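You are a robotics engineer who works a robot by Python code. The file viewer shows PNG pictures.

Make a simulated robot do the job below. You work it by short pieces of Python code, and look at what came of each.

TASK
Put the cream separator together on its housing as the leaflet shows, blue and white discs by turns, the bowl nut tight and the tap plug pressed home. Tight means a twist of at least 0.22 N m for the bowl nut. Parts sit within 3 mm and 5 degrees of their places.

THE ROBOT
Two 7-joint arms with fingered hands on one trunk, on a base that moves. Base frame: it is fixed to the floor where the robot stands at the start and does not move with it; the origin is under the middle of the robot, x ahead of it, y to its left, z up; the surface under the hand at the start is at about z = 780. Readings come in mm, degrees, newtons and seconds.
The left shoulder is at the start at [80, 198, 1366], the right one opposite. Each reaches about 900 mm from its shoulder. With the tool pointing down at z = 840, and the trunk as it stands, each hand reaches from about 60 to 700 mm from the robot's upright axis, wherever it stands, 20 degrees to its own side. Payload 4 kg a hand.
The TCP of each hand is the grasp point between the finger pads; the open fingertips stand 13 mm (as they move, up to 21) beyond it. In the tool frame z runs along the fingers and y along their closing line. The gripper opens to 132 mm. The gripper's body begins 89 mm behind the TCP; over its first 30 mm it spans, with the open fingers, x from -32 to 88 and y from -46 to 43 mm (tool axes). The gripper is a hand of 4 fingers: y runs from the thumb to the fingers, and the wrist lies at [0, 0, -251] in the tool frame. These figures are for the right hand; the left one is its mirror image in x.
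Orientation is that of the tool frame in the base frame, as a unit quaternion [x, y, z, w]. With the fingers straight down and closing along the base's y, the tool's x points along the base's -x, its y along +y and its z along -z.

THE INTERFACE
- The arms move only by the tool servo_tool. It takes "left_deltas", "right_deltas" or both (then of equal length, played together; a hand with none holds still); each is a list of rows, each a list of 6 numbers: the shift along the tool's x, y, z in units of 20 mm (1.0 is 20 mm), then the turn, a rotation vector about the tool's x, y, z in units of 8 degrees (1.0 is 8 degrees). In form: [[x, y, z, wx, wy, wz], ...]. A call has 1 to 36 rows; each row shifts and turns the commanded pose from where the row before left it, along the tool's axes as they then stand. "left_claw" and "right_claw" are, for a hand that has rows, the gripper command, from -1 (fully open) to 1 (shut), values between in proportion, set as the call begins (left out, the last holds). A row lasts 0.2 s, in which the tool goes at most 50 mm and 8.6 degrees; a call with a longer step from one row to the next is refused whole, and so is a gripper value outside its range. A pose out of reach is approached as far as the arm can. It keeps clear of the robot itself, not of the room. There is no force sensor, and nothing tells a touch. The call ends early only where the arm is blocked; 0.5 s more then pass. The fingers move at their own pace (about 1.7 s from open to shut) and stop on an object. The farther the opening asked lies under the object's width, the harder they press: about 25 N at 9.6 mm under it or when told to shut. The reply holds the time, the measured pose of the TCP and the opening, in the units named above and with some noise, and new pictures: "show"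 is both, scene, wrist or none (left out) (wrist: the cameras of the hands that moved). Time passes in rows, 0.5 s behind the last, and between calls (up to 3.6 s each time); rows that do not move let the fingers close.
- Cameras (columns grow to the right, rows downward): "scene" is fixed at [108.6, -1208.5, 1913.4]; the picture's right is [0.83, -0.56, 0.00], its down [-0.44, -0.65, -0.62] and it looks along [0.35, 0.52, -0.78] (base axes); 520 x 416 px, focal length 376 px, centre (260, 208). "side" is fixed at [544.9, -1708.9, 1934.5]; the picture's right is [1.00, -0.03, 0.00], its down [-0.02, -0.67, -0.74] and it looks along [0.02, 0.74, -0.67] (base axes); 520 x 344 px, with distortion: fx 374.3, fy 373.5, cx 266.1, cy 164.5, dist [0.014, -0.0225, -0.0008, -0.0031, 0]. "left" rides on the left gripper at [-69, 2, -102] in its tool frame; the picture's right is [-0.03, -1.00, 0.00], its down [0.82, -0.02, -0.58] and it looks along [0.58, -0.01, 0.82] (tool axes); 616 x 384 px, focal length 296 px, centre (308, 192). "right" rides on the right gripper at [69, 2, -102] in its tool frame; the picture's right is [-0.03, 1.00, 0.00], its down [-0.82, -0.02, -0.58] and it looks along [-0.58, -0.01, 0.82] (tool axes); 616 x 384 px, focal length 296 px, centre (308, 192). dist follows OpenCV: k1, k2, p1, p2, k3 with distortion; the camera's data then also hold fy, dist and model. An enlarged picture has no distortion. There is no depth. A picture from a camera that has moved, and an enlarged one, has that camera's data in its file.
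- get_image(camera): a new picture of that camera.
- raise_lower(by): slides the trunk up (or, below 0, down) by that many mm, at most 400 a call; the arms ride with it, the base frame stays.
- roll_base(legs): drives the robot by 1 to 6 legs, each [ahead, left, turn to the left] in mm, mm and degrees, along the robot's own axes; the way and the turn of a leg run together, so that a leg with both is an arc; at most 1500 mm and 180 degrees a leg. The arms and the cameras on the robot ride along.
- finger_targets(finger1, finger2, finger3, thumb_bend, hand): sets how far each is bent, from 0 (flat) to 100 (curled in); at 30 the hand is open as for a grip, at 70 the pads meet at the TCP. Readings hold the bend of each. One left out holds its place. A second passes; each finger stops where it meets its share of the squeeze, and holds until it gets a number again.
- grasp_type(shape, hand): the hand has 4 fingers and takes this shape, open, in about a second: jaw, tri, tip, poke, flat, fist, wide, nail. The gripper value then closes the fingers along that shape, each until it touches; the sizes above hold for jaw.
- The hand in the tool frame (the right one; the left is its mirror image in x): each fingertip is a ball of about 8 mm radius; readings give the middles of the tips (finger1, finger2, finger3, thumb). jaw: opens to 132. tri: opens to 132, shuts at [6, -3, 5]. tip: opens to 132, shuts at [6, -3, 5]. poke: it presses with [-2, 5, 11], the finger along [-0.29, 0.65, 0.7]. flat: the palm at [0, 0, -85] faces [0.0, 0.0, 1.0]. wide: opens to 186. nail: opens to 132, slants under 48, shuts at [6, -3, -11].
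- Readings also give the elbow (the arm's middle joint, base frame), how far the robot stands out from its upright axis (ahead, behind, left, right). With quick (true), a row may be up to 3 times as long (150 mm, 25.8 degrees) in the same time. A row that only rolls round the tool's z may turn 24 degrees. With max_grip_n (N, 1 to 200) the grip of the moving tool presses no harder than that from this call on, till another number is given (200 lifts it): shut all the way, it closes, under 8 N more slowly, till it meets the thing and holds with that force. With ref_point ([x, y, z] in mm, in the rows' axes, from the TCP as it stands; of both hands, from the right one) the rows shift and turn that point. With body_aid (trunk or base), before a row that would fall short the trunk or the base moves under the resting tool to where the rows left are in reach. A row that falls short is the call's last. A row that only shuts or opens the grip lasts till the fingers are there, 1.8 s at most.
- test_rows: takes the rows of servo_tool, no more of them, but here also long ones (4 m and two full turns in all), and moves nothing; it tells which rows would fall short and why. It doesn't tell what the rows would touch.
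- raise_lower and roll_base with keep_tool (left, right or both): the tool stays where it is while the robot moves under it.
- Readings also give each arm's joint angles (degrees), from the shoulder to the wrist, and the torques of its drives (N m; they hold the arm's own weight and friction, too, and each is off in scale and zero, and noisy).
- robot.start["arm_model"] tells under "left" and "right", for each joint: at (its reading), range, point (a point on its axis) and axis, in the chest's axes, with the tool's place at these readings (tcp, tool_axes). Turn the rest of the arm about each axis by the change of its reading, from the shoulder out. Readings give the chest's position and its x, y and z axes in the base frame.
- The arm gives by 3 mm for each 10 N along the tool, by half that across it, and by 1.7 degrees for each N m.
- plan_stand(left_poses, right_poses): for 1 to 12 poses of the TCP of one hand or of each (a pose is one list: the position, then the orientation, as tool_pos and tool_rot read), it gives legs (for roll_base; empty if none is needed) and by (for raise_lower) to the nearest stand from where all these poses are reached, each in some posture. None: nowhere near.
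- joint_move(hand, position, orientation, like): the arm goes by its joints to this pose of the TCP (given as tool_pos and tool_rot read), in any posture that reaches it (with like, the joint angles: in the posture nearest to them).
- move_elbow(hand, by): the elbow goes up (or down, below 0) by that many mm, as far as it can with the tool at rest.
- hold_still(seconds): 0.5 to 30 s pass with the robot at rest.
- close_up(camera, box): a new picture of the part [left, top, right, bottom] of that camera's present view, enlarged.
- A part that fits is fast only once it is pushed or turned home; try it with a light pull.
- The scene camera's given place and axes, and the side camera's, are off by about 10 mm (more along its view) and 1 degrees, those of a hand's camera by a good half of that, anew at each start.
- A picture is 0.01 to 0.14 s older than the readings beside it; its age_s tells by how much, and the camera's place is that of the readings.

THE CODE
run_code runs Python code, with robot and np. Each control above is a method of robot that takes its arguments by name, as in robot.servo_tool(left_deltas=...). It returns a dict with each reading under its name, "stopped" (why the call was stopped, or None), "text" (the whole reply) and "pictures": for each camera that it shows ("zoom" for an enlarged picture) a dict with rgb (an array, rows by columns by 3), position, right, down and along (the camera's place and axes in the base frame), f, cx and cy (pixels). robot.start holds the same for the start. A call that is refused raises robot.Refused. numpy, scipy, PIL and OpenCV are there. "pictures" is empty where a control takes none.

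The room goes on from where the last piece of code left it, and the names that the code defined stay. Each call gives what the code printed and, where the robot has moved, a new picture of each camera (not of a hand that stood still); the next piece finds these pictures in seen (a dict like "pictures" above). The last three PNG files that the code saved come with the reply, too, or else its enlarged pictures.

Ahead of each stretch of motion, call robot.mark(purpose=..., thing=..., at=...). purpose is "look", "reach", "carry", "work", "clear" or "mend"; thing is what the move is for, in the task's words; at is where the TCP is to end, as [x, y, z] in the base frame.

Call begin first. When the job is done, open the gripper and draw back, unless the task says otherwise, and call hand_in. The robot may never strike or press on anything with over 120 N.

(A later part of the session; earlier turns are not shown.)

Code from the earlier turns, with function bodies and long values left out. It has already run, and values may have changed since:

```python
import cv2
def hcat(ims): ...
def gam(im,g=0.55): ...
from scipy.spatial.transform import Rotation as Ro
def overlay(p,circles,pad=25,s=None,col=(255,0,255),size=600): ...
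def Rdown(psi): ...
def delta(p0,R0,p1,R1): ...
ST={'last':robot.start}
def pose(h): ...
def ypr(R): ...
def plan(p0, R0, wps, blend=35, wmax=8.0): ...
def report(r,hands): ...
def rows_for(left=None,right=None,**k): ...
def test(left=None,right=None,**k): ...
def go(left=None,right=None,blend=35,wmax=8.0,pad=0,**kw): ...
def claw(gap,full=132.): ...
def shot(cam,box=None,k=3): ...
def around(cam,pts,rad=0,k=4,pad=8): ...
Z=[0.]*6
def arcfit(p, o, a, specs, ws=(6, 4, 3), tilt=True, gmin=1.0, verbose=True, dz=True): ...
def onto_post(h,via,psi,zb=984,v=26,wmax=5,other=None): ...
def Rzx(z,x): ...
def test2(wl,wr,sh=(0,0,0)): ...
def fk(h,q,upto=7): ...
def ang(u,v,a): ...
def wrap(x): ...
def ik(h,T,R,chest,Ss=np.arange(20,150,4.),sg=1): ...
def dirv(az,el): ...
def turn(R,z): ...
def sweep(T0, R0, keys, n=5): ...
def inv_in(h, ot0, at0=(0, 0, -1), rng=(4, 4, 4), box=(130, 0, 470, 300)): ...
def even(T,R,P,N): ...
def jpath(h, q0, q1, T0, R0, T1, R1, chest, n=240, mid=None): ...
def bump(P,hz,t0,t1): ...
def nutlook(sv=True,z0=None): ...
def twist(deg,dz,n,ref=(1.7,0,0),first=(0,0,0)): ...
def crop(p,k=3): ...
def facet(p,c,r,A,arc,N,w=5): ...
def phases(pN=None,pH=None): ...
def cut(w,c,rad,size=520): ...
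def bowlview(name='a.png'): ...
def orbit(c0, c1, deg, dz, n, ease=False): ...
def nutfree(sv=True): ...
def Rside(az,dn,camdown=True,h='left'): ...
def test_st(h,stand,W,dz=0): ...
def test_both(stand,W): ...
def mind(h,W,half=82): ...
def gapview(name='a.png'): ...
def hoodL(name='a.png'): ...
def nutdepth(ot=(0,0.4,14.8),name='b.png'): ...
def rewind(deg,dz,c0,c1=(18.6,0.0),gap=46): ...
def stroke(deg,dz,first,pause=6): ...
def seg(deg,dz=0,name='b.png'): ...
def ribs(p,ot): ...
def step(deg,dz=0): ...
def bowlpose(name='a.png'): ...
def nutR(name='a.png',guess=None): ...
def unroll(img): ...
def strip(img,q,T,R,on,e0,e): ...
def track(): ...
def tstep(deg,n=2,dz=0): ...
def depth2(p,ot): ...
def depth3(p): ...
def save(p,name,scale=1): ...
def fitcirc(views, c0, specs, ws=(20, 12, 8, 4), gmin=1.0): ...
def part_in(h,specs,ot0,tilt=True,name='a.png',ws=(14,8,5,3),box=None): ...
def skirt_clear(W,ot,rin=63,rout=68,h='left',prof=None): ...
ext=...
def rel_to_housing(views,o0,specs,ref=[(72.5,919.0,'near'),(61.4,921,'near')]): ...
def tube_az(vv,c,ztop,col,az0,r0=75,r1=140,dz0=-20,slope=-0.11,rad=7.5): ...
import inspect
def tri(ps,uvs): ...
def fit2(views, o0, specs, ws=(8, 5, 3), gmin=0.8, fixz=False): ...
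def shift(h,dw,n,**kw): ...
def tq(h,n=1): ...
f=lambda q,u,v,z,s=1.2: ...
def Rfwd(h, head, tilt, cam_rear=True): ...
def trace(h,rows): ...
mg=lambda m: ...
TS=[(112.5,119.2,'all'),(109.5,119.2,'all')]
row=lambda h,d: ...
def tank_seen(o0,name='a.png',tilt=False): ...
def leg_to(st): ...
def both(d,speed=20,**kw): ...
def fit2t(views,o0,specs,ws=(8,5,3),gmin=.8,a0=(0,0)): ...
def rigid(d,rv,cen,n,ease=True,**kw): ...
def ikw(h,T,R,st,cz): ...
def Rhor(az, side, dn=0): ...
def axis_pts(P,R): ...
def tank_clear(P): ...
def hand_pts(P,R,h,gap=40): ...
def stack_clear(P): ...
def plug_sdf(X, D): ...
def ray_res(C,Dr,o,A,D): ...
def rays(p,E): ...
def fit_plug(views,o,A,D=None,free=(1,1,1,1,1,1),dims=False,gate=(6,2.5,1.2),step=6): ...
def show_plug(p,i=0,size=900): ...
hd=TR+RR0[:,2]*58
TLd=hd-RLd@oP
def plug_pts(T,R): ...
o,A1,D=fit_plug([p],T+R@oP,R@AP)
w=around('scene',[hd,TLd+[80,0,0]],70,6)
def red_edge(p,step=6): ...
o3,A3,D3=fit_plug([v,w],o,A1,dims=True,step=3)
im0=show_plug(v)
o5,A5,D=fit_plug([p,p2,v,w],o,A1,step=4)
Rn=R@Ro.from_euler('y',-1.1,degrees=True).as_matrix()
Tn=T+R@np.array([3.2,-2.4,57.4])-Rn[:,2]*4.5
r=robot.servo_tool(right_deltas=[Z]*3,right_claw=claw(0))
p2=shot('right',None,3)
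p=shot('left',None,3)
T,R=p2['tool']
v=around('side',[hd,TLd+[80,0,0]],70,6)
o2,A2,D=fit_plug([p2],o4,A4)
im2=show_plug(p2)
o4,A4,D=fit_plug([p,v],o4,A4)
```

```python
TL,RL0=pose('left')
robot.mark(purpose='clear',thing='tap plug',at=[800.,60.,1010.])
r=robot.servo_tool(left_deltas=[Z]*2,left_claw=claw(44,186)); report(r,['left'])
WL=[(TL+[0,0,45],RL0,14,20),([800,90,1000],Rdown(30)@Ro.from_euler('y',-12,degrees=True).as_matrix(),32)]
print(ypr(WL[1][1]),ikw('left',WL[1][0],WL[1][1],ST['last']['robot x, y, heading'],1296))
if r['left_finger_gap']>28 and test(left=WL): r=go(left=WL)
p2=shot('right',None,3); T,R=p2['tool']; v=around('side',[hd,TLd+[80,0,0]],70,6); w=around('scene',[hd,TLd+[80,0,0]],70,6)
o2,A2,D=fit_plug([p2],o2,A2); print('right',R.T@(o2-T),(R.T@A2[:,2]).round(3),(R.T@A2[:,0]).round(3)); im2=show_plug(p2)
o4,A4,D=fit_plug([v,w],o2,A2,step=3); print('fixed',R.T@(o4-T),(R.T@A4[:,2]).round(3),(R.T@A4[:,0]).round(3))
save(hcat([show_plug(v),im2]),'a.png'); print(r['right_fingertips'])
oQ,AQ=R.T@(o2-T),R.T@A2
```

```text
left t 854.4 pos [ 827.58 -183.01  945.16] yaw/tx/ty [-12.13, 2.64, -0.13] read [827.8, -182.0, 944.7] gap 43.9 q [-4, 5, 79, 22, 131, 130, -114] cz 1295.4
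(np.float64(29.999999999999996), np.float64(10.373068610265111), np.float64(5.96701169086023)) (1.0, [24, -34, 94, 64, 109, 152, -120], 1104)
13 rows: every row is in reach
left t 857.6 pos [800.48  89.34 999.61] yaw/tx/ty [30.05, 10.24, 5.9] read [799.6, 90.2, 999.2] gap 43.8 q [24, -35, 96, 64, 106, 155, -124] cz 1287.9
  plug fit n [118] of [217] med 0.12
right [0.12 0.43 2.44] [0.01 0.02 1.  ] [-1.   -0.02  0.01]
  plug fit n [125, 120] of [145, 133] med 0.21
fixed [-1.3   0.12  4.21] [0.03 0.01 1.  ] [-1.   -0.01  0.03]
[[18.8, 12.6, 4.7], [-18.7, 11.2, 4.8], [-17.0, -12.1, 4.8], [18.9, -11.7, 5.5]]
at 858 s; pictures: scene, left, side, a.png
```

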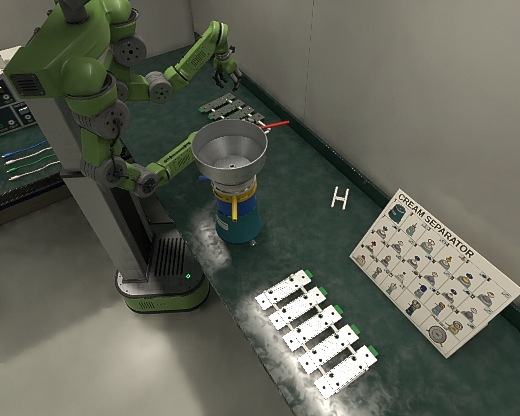

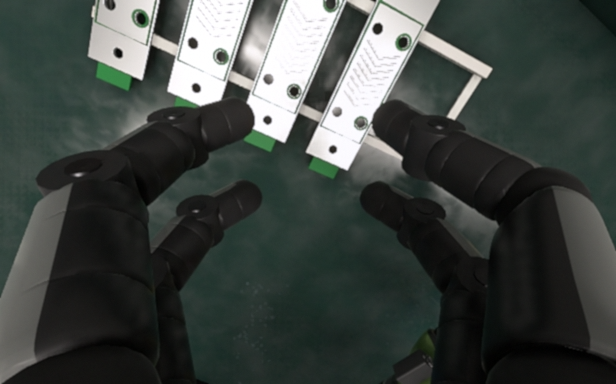

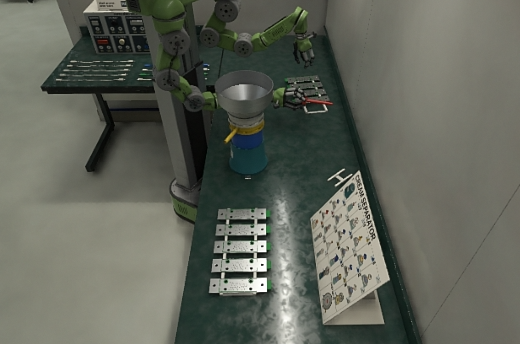

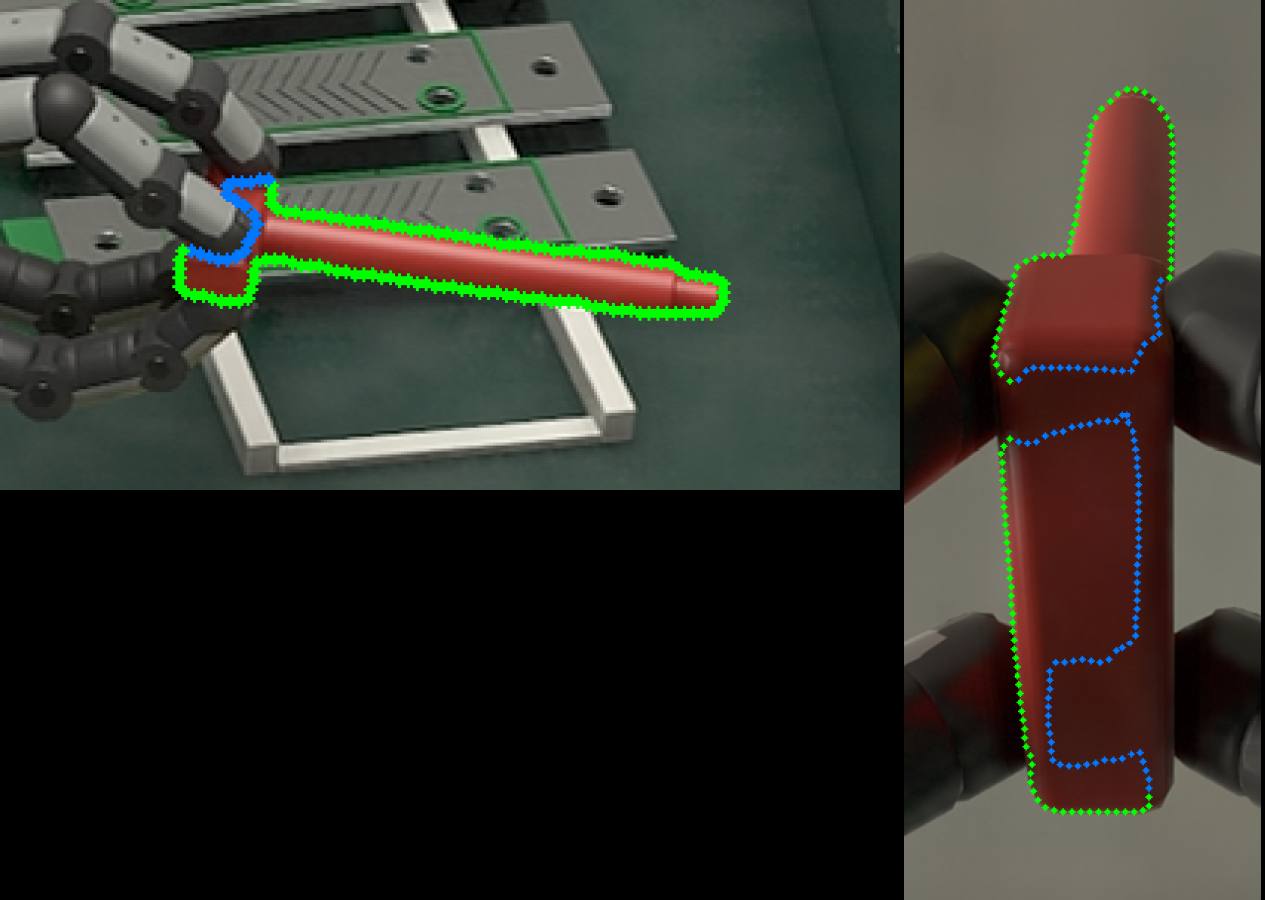

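```python
LT=9+112.5+13
tipQ=oQ+AQ[:,2]*LT; print('tip in tool',tipQ)
TKO=np.array([496.5,-440.8,1069.0]); BT=TKO+[0,0,21.5]
def Rins(th,al): return Rhor(al,-1,90-th)
def at_tip(tip,R_): return np.array(tip,float)-R_@tipQ
TR,RR0=pose('right'); b0=np.array(ST['last']['robot x, y, heading']); cz0=ST['last']['chest position'][2]
for SI in [(-20,-60,-31.5),(-35,-60,-31.5),(-5,-60,-31.5)]:
    SI=np.array(SI); T0=TR+np.r_[SI[:2]-b0[:2],1432-cz0]
    W=[(at_tip((640,-270,1205),Rins(75,-12)),Rins(75,-12),28,60),(at_tip((545,-410,1212),Rins(52,-6)),Rins(52,-6),24,40),(at_tip((502,-441,1150),Rins(22,-1.4)),Rins(22,-1.4),18,30),(at_tip(BT+[0,0,14],Rins(0,-1.4)),Rins(0,-1.4),12)]
    rows=plan(T0,RR0,W); P=[T0];Rr=[RR0]
    for x in rows: P.append(P[-1]+Rr[-1]@(np.array(x[:3])*20)); Rr.append(Rr[-1]@Ro.from_rotvec(np.radians(np.array(x[3:])*8)).as_matrix())
    print(SI,len(rows),[ (ikw('right',P[i],Rr[i],SI,1432) or [None])[0] for i in range(0,len(P),2)],ikw('right',P[-1],Rr[-1],SI,1432),ikw('right',P[-1]-[0,0,27],Rr[-1],SI,1432))
def tank_surf(P):
    # distance to the tank's shell
    rr=np.linalg.norm(P[:2]-TKO[:2]); q=np.array([rr,P[2]-TKO[2]]); pr=np.array([(111,119.2),(107,60),(62,10),(12,10),(12,21.5),(0,21.5)]); d=[]
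    for a_,b_ in zip(pr[:-1],pr[1:]): t=np.clip((q-a_)@(b_-a_)/((b_-a_)@(b_-a_)),0,1); d.append(np.linalg.norm(q-a_-t*(b_-a_)))
    return min(d)
print('plug',[int(min(tank_surf(P[i]+Rr[i]@(tipQ*s)) for s in np.linspace(0,1,15))-7) for i in range(len(P))])
print('hand',[int(min(tank_surf(a_) for a_ in hand_pts(P[i],Rr[i],'right',14))) for i in range(len(P))])
for i in range(0,len(P),3): print(i,P[i].round(),ikw('right',P[i],Rr[i],SI,1432))
save(seen['scene'],'a.png')
```

```text
tip in tool [  1.5    2.66 136.91]
[-20.  -60.  -31.5] 23 [48.3, 48.2, 43.1, 32.2, 25.4, 21.7, 16.3, 15.6, 17.8, 10.3, 14.6, 8.6] (7.0, [-14, 51, 49, 16, 112, 157, -83], 1390) (9.9, [-14, 47, 53, 12, 121, 147, -75], 1384)
[-35.  -60.  -31.5] 23 [48.3, 49.2, 42.6, 31.7, 25.1, 21.8, 16.7, 16.2, 22.8, 16.2, 14.7, 12.5] (7.8, [-15, 57, 45, 10, 121, 147, -74], 1411) (14.1, [-15, 53, 43, 16, 121, 147, -74], 1384)
[ -5.  -60.  -31.5] 23 [48.3, 47.4, 43.7, 32.9, 25.8, 21.7, 15.9, 14.9, 14.1, 7.8, 13.2, 5.2] (7.0, [-14, 46, 58, 12, 112, 157, -84], 1390) (7.0, [-14, 42, 55, 19, 112, 157, -84], 1363)
plug [128, 119, 109, 102, 95, 87, 79, 69, 57, 42, 28, 15, 17, 32, 45, 58, 71, 61, 48, 37, 28, 19, 11, 6]
hand [84, 75, 67, 60, 56, 54, 58, 50, 47, 48, 56, 64, 68, 76, 80, 82, 81, 80, 80, 80, 81, 82, 84, 82]
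0 [ 524. -208. 1078.] (48.3, [-52, -18, 37, 69, 77, 40, 83], 1126)
3 [ 519. -222. 1148.] (50.2, [-50, -16, 30, 94, 114, 46, 39], 1116)
6 [ 509. -245. 1225.] (32.9, [-45, -30, 62, 88, 131, 59, 13], 1164)
9 [ 485. -298. 1263.] (23.3, [-34, -8, 37, 115, 141, 93, -21], 1137)
12 [ 457. -359. 1285.] (15.9, [-20, -15, 61, 102, 148, 110, -38], 1179)
15 [ 444. -409. 1291.] (19.5, [-10, -8, 75, 81, 142, 134, -59], 1234)
18 [ 458. -434. 1275.] (7.8, [-10, 12, 81, 43, 121, 156, -83], 1314)
21 [ 485. -439. 1253.] (9.2, [-13, 33, 76, 11, 121, 150, -78], 1380)
at 858 s; pictures: a.png
```

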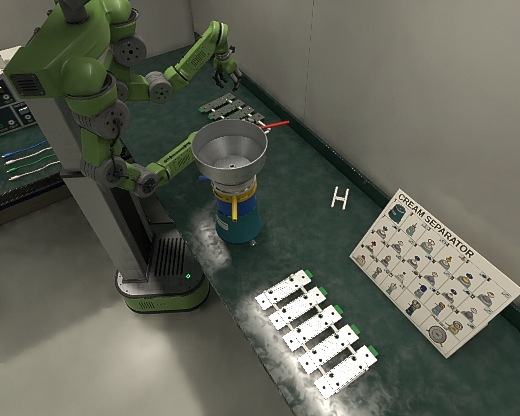

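```python
robot.mark(purpose='carry',thing='tap plug',at=[497.,-441.,1241.])
upv=ST['last']['trunk travel left (down, up)'][1]; print(upv)
r=robot.raise_lower(by=float(upv-1)); report(r,['right'])
leg,path=leg_to([-26,-60,b0[2]]); print(leg)
r=robot.roll_base(legs=[leg]); report(r,['left','right']); print(r['robot x, y, heading'])
W=[(at_tip((640,-270,1212),Rins(75,-12)),Rins(75,-12),28,60),(at_tip((545,-410,1220),Rins(52,-6)),Rins(52,-6),24,40),(at_tip((504,-441,1150),Rins(22,-1.4)),Rins(22,-1.4),18,30),(at_tip(BT+[0,0,14],Rins(0,-1.4)),Rins(0,-1.4),12)]
print(test(right=W+[(W[-1][0]-[0,0,28],W[-1][1],10)]))
p2=shot('right',None,3); T,R=p2['tool']; o2,A2,D=fit_plug([p2],T+R@oQ,R@AQ); print('right',R.T@(o2-T),(R.T@A2[:,2]).round(3)); save(show_plug(p2),'a.png')
```

```text
132.0
right t 859.7 pos [ 773.64 -169.06 1067.9 ] yaw/tx/ty [76.04, 76.04, -13.96] read [772.3, -168.2, 1066.7] gap 9.4 q [-53, -22, 45, 64, 76, 41, 84] cz 1417.1
column max x 266 (bench 300) max y 196 (bench 250); foot clearance 49
[-209.46965135638172, -174.92442699816365, 0.0]
left t 862.1 pos [ 525.58   49.63 1131.98] yaw/tx/ty [30.17, 10.31, 5.85] read [525.7, 50.1, 1132.1] gap 43.8 q [24, -35, 96, 64, 106, 155, -124] cz 1416.8
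right t 862.1 pos [ 499.47 -208.18 1067.32] yaw/tx/ty [76.13, 76.13, -13.87] read [498.7, -209.4, 1068.1] gap 9.4 q [-53, -22, 45, 64, 76, 41, 84] cz 1416.8
[-26.3, -63.2, -31.6]
26 rows: every row is in reach
True
  plug fit n [123] of [219] med 0.18
right [-0.18  0.26  2.93] [0.01 0.02 1.  ]
at 862 s; pictures: scene, right, left, side, a.png
```

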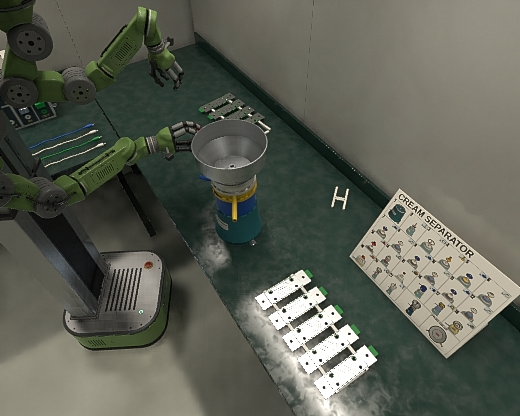

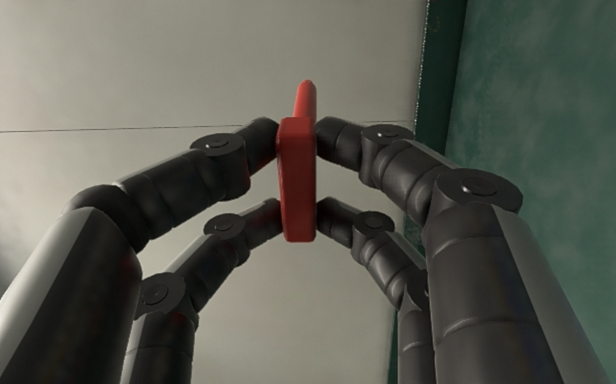

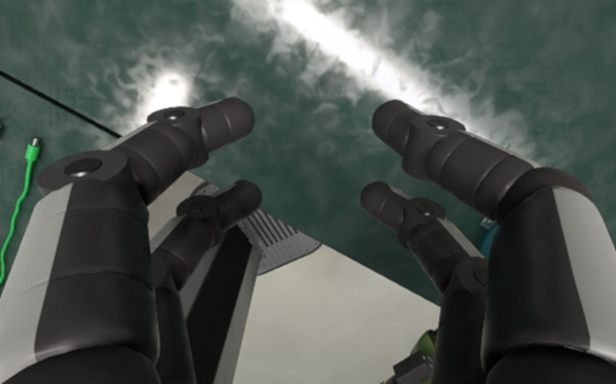

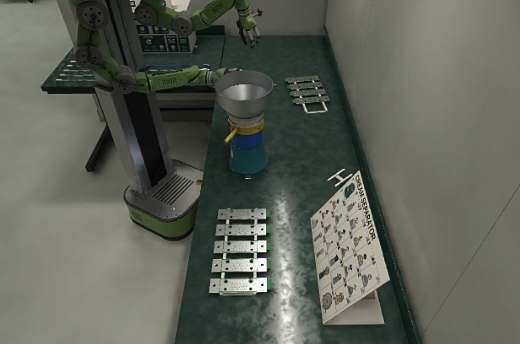

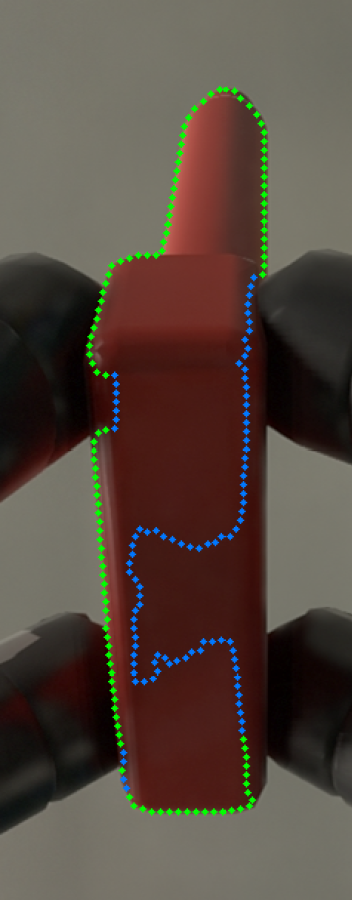

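```python
rows,N=rows_for(None,W,blend=35,wmax=8.0); P,Rr=trace('right',rows['right_deltas'])
cp=[int(min(tank_surf(P[i]+Rr[i]@(tipQ*s)) for s in np.linspace(0,1,15))-7) for i in range(len(P))]; ch=[int(min(tank_surf(a_) for a_ in hand_pts(P[i],Rr[i],'right',14))) for i in range(len(P))]
print(cp,ch,ST['last']['trunk travel left (down, up)'])
if min(cp[:-3])>=15 and min(ch)>=25: r=go(right=W)
p2=shot('right',None,3); T,R=p2['tool']
v,w=ext(1080,1250,120,'c.png',6)
save(p2,'a.png')
```

```text
[127, 118, 107, 100, 94, 88, 83, 76, 66, 53, 38, 24, 22, 33, 46, 55, 68, 66, 51, 39, 29, 19, 11, 6] [100, 88, 77, 69, 61, 59, 62, 56, 53, 54, 60, 71, 74, 81, 87, 87, 85, 83, 81, 81, 81, 83, 84, 82] [-827.0, 13.0]
right t 867.3 pos [ 499.57 -440.19 1239.88] yaw/tx/ty [88.67, -0.02, -0.18] read [501.2, -439.3, 1240.5] gap 9.4 q [-15, 54, 52, 8, 117, 151, -78] cz 1420.4
at 867 s; pictures: scene, right, side, c.png, a.png
```

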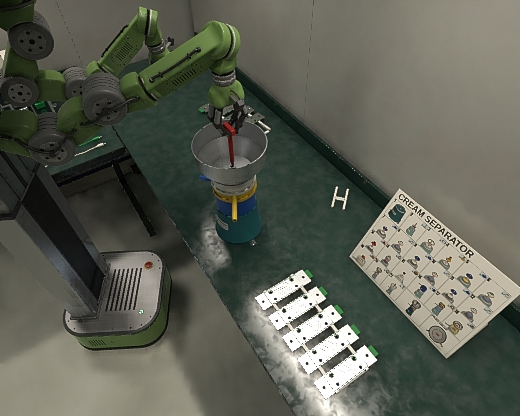

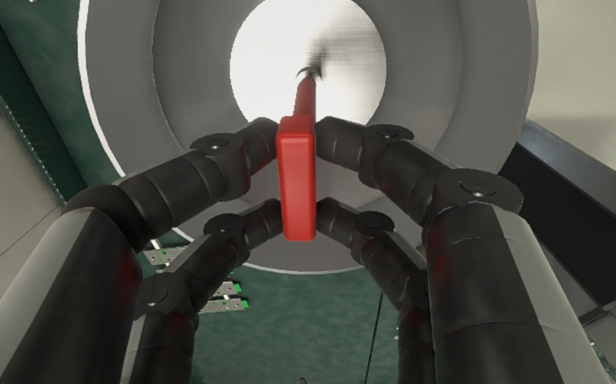

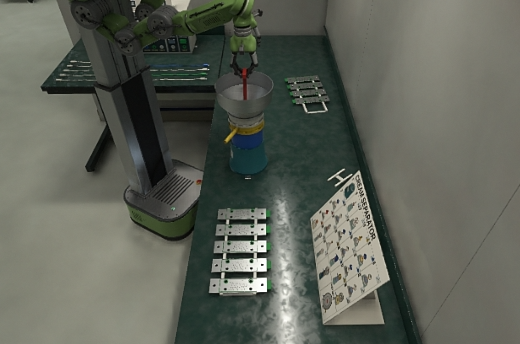

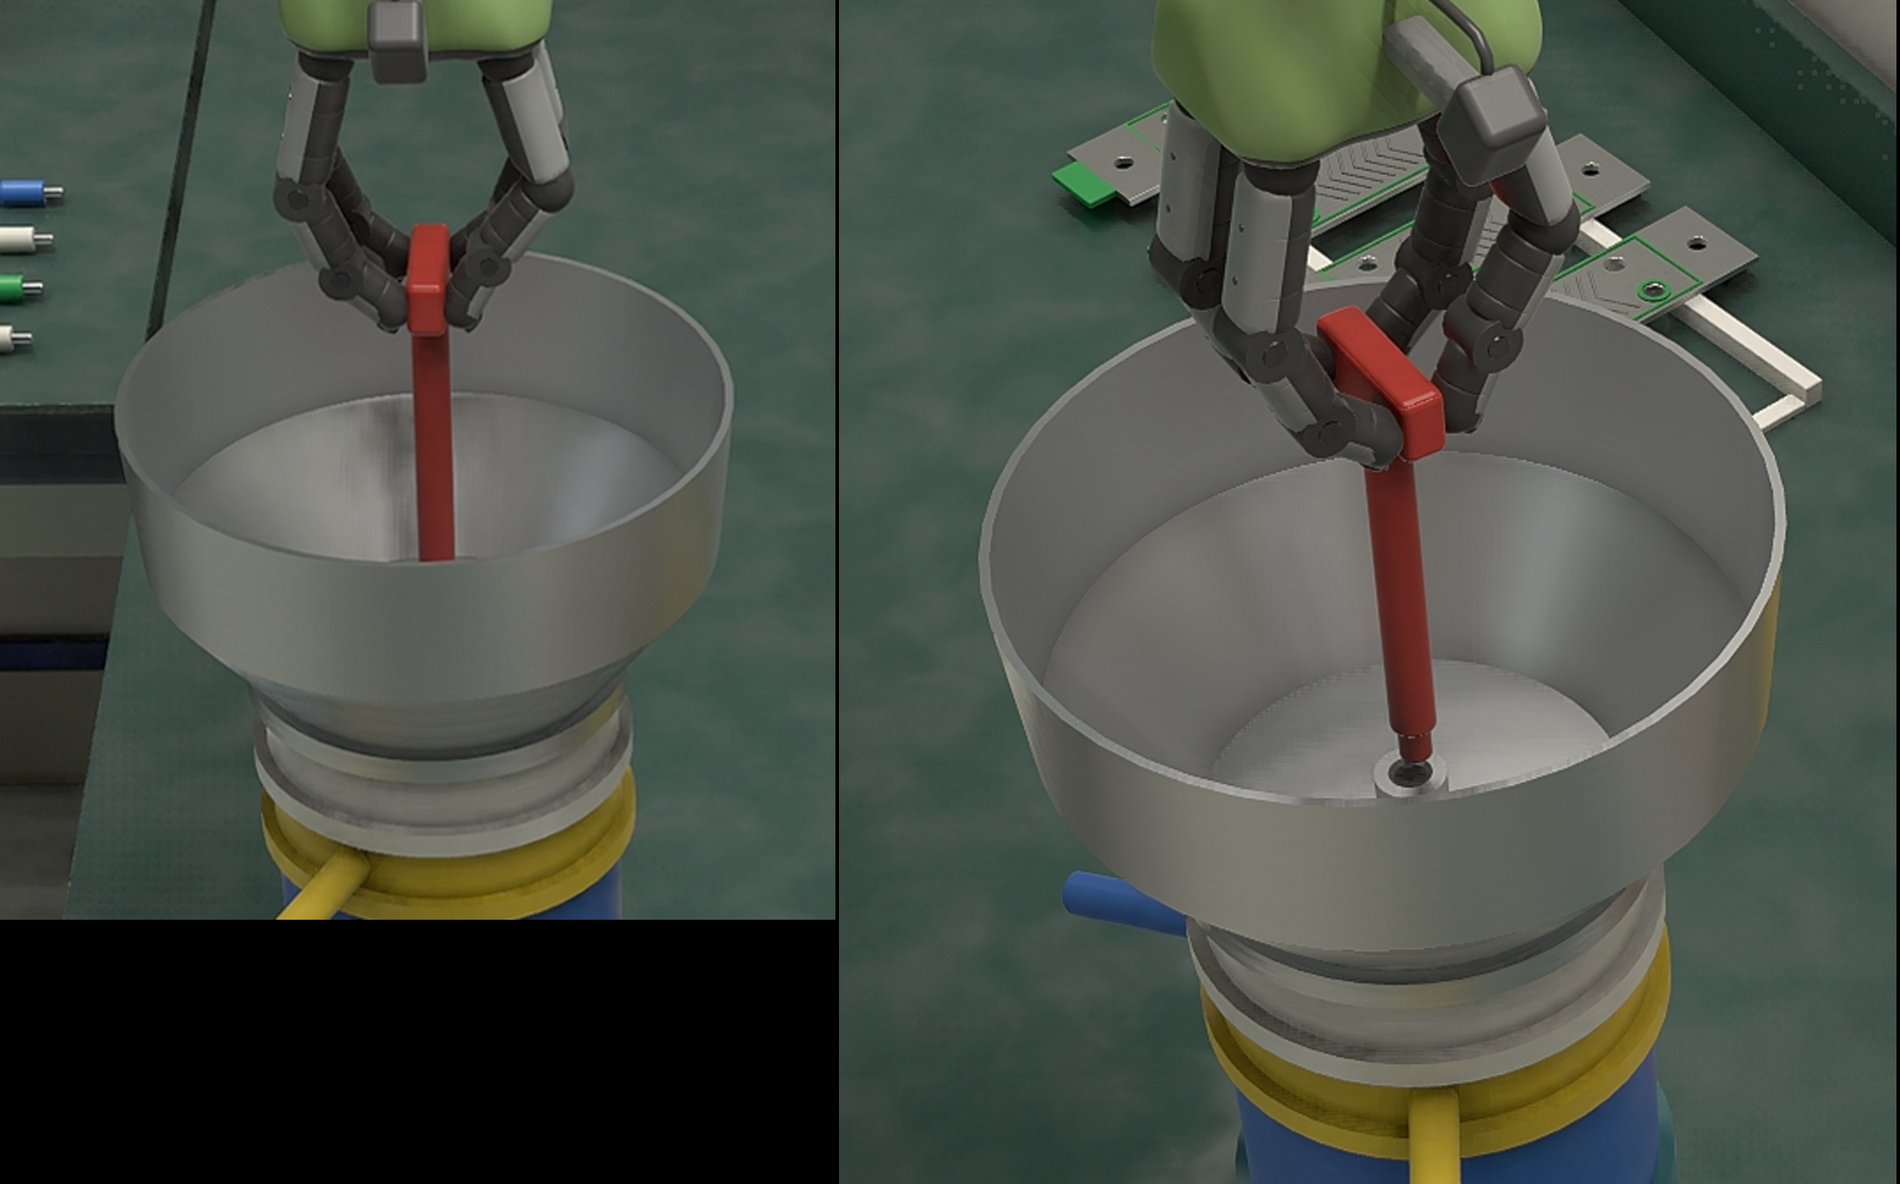

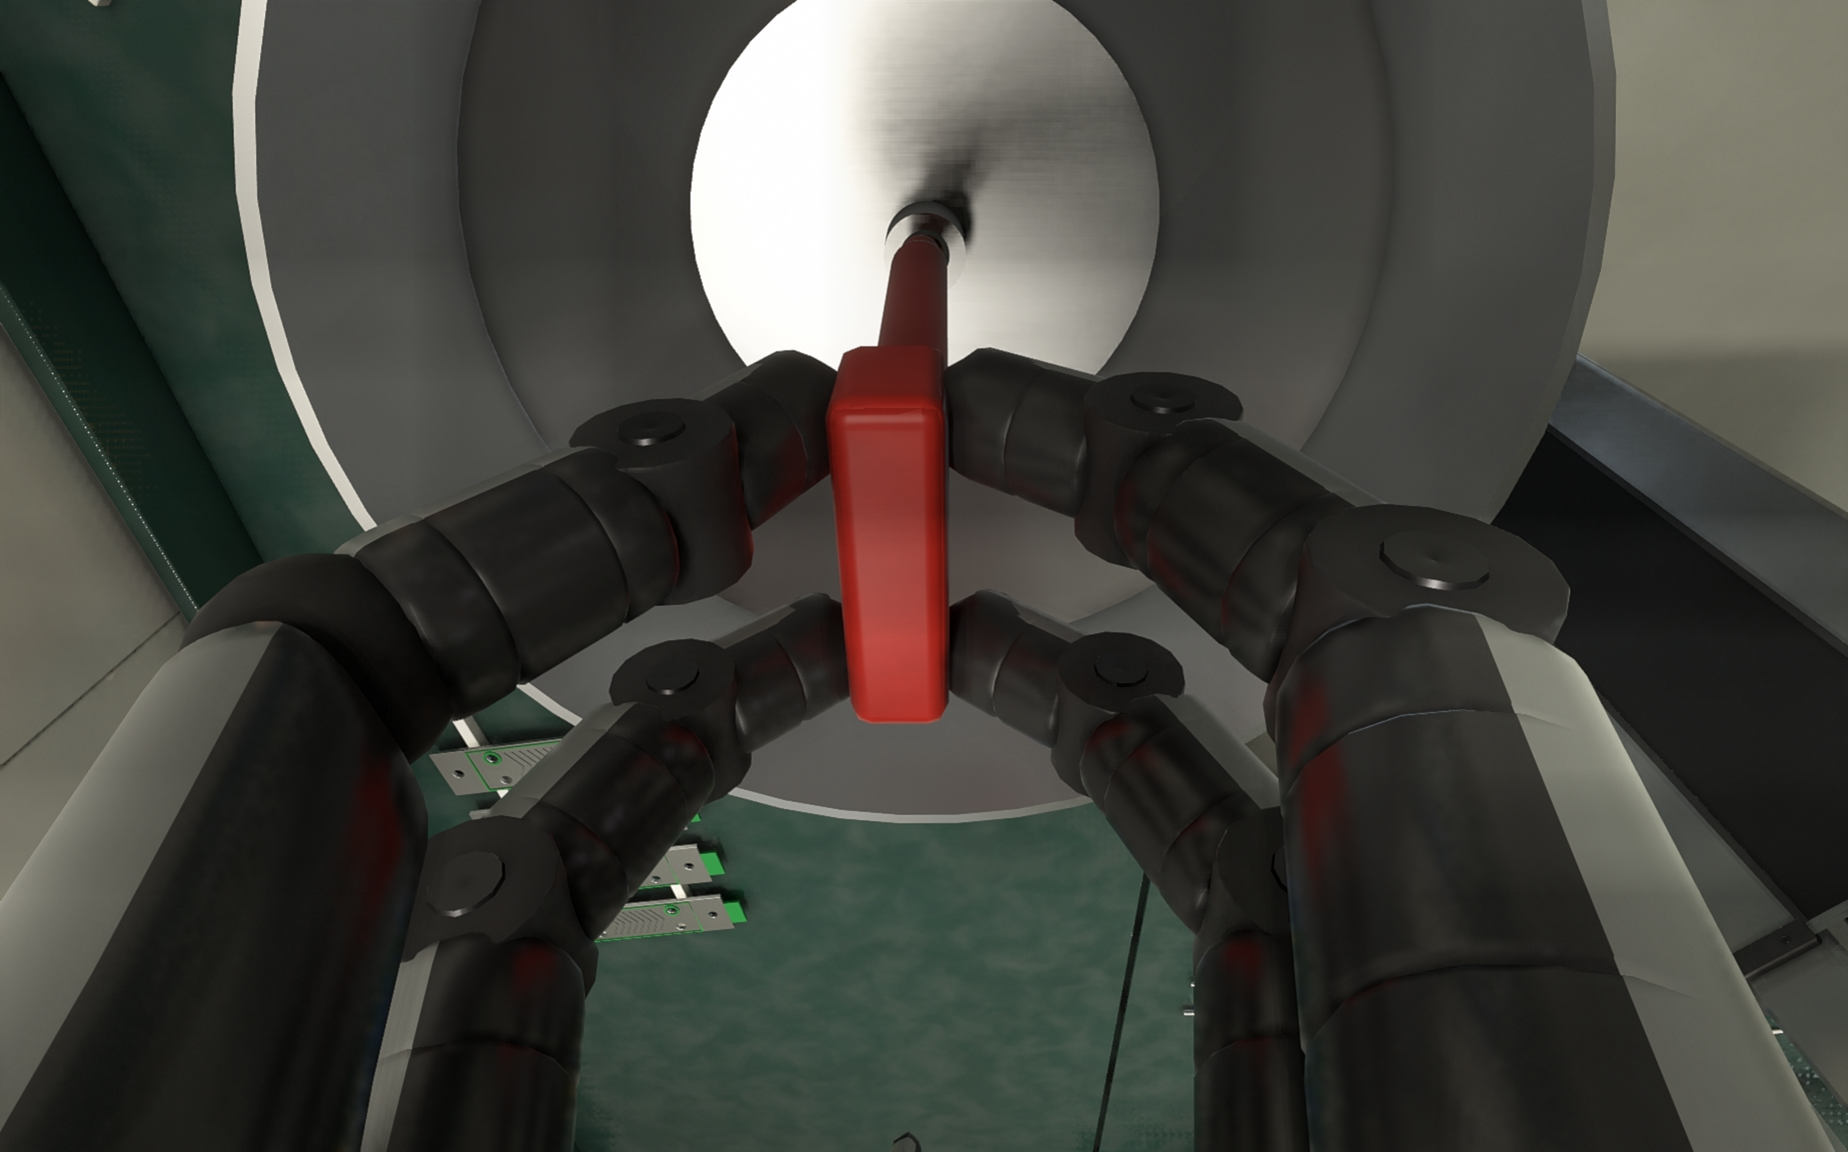

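```python
def tip_vs_hole(o0,A0,name='a.png'):
    v=around('side',[BT,BT+[0,0,160]],40,6); w=around('scene',[BT,BT+[0,0,160]],40,6); pz=shot('right',[262,40,352,130],6); pf=shot('right',None,3); T,R=pf['tool']
    o,A,D=fit_plug([v,w],o0,A0,step=3); tipF=o+A[:,2]*LT
    print(' fixed: head',o,'lean',np.degrees(np.arcsin(-A[:2,2])).round(2),'bar az',round(np.degrees(np.arctan2(A[1,0],A[0,0])),1),'tip',tipF)
    oR,AR,D=fit_plug([pf],T+R@oQ,R@AQ); tipR=oR+AR[:,2]*LT; print(' right: in tool',R.T@(oR-T),(R.T@AR[:,2]).round(3),'tip',tipR)
    ot,_=arcfit(pf,TKO,[0,0,1],TS,ws=(12,8,5,3),tilt=False,gmin=.6,verbose=False); print(' right: tank',ot,'tip-hole',tipR-ot-[0,0,21.5])
    hb,_=arcfit(w,BT,[0,0,1],[(12.2,0,'all'),(7.2,0,'all')],ws=(4,3,2),tilt=False,dz=False,gmin=.6,verbose=False); g=ST['geo']; print(' scene: boss',hb,'tip-hole',tipF-hb)
    save(hcat([overlay(w,g+[(*tipF,5.)],pad=50,size=900),cv2.resize(gam(pz['rgb'],.7),(900,900),interpolation=cv2.INTER_CUBIC)]),name)
    return o,A,tipF,hb,tipR-ot-[0,0,21.5]
o,A,tipF,hb,eR=tip_vs_hole(T+R@oQ,R@AQ)
```

```text
plug fit n [122, 147] of [146, 199] med 0.18
 fixed: head [ 500.14 -440.29 1236.45] lean [0.95 0.84] bar az 88.5 tip [ 497.92 -442.25 1101.99]
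  plug fit n [180] of [239] med 0.15
 right: in tool [-1.94 -0.09  5.3 ] [0.02 0.01 1.  ] tip [ 497.75 -441.84 1100.13]
 right: tank [ 496.07 -439.97 1069.41] tip-hole [ 1.67 -1.87  9.22]
 scene: boss [ 495.63 -439.74 1090.5 ] tip-hole [ 2.29 -2.51 11.49]
at 867 s; pictures: a.png
```

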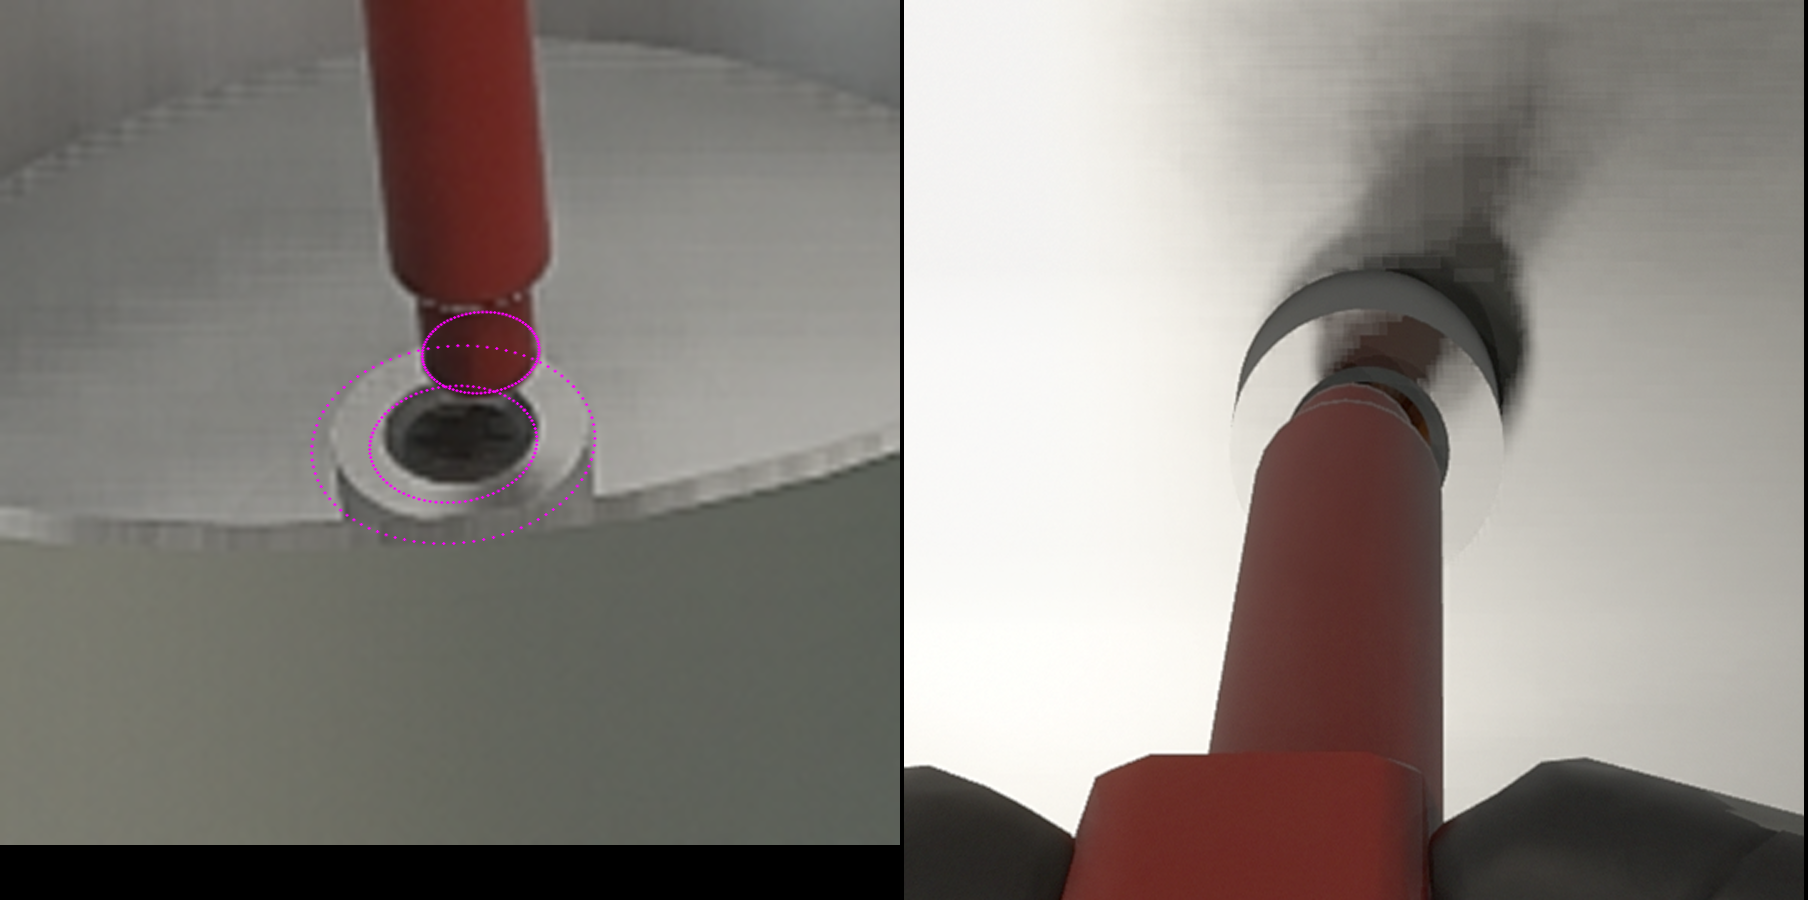

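```python
def move_about(h,d,rv,cen,n,**kw):
    T,R=pose(h); s=np.linspace(0,1,n+1); P=[];Rs=[]
    for t in s:
        Q=Ro.from_rotvec(np.radians(np.array(rv,float))*t).as_matrix(); P.append(cen+Q@(T-cen)+np.array(d,float)*t); Rs.append(Q@R)
    r=robot.servo_tool(**{h+'_deltas':[[float(x) for x in delta(P[i],Rs[i],P[i+1],Rs[i+1])] for i in range(n)]},**kw); report(r,[h]); return r
robot.mark(purpose='carry',thing='tap plug',at=[496.5,-441.,1231.])
r=move_about('right',[-1.5,1.5,-7.5],[0.84,-0.95,0],tipF,3)
src=inspect.getsource(tip_vs_hole).replace('(12.2,0,','(11.0,0,').replace('(7.2,0,','(6.5,0,'); exec(src)
T,R=pose('right'); o,A,tipF,hb,eR=tip_vs_hole(T+R@np.array([-1,0,3.8]),R@AQ); print(tipF-BT,tq('right'))
```

```text
right t 868.9 pos [ 497.4  -440.67 1233.41] yaw/tx/ty [88.58, 0.56, 0.96] read [496.4, -441.6, 1233.5] gap 9.4 q [-14, 51, 54, 10, 117, 153, -80] cz 1417.8
  plug fit n [110, 141] of [137, 196] med 0.21
 fixed: head [ 496.6  -441.49 1230.04] lean [ 0.21 -0.27] bar az 88.8 tip [ 496.11 -440.86 1095.55]
  plug fit n [170] of [205] med 0.15
 right: in tool [-2.41 -0.18  5.72] [0.02 0.01 1.  ] tip [ 498.28 -438.81 1093.24]
 right: tank [ 497.16 -438.86 1069.38] tip-hole [1.12 0.06 2.36]
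 scene: boss [ 497.07 -438.54 1090.5 ] tip-hole [-0.96 -2.32  5.05]
[-0.39 -0.06  5.05] [-0.19 19.67 12.87  7.29  0.12  0.18  0.04]
at 869 s; pictures: scene, right, side, a.png
```

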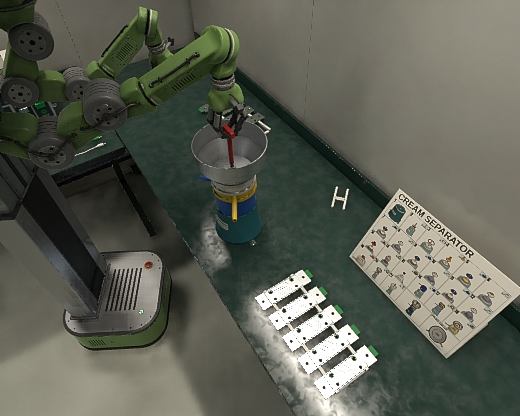

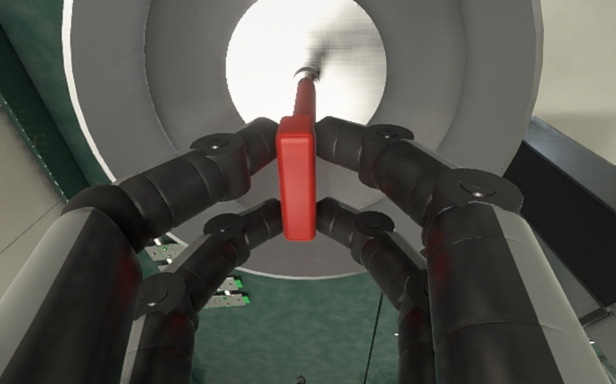

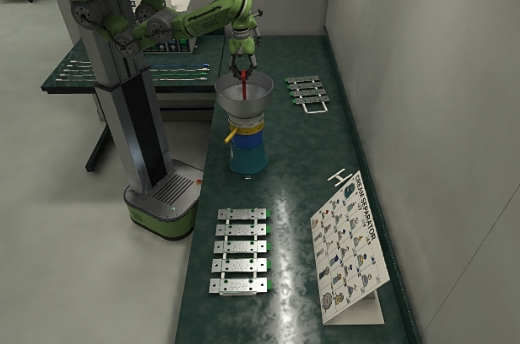

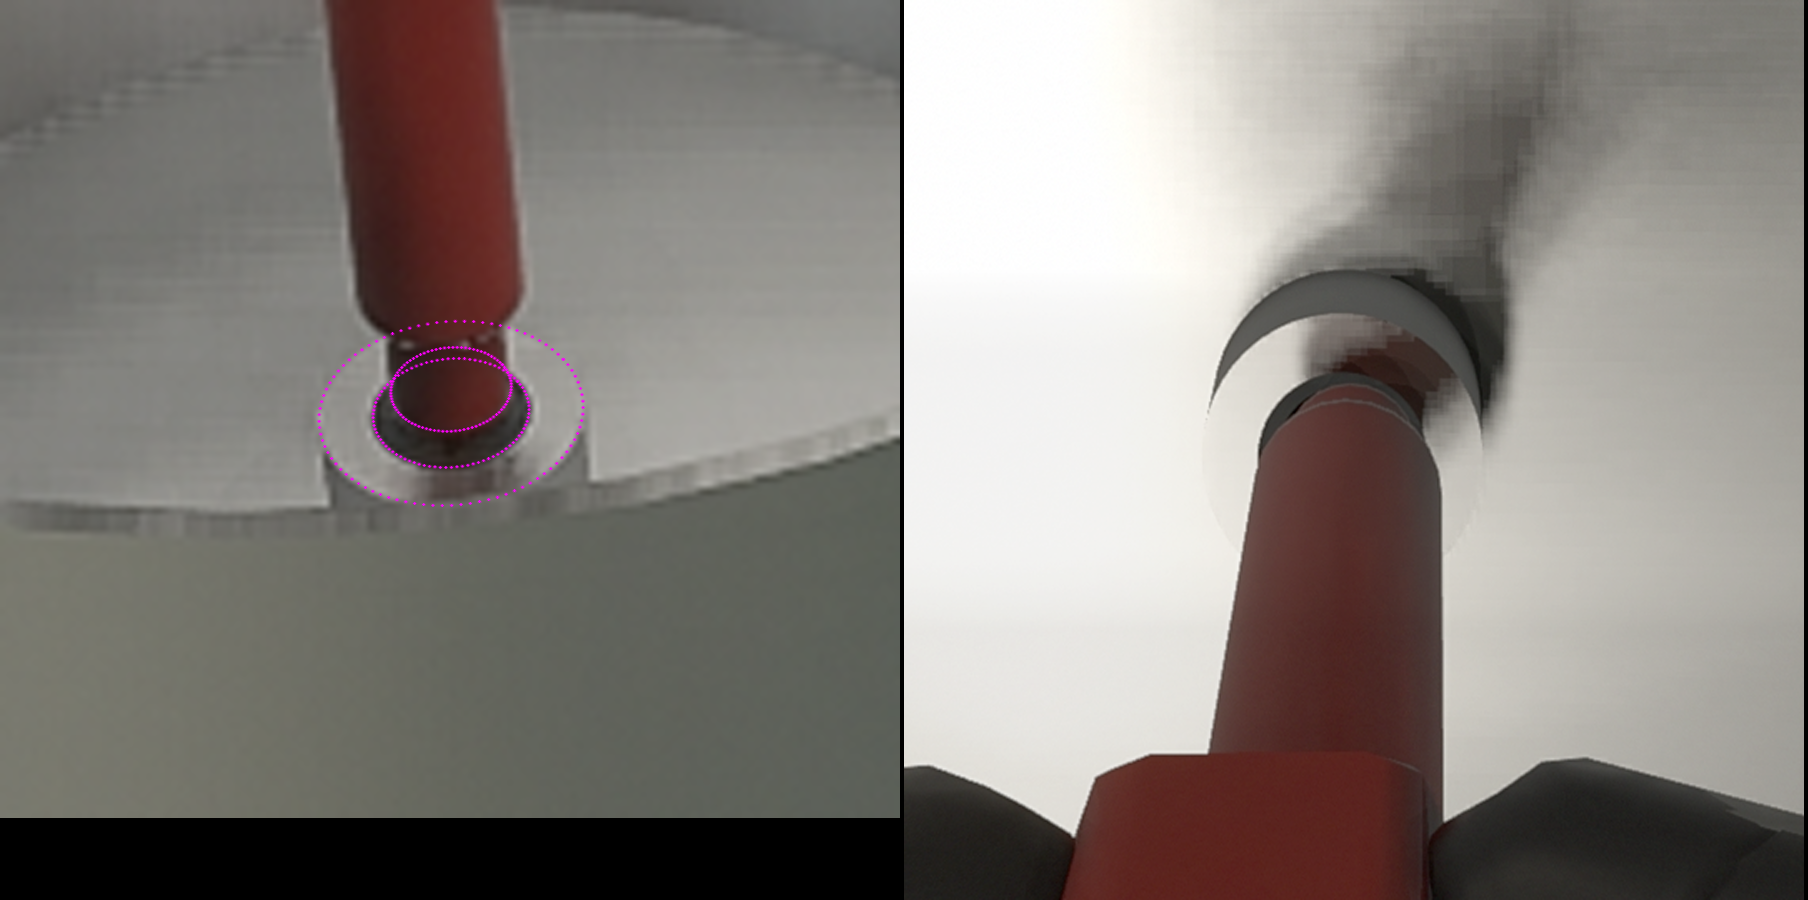

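```python
def avg_tq(h): return tq(h)
T0q=tq('right'); H0z=o[2]
robot.mark(purpose='work',thing='tap plug',at=[497.,-441.,1216.])
r=shift('right',[0.4,0,-11],4); print(tq('right')-T0q, r['right_fingertips'])
T,R=pose('right'); o,A,tipF,hb,eR=tip_vs_hole(o-[0,0,11],A); print('head went down',H0z-o[2])
```

```text
right t 870.3 pos [ 496.92 -440.13 1219.72] yaw/tx/ty [88.63, 0.88, 0.87] read [496.7, -440.2, 1223.9] gap 9.4 q [-14, 49, 54, 12, 118, 152, -79] cz 1417.8
[-0.67  0.49 -0.09  0.31 -0.16 -0.23  0.06] [[18.8, 12.6, 4.7], [-18.7, 11.2, 4.8], [-17.0, -12.1, 4.8], [18.9, -11.7, 5.5]]
  plug fit n [102, 123] of [125, 183] med 0.2
 fixed: head [ 497.21 -440.97 1218.58] lean [ 0.17 -0.57] bar az 88.6 tip [ 496.8  -439.63 1084.09]
  plug fit n [164] of [230] med 0.14
 right: in tool [-2.28 -0.17  5.59] [0.01 0.01 1.  ] tip [ 498.57 -437.43 1079.68]
 right: tank [ 497.79 -439.83 1068.96] tip-hole [  0.78   2.41 -10.78]
 scene: boss [ 497.04 -438.92 1090.5 ] tip-hole [-0.24 -0.7  -6.41]
head went down 11.462647403099481
at 870 s; pictures: scene, right, side, a.png
```

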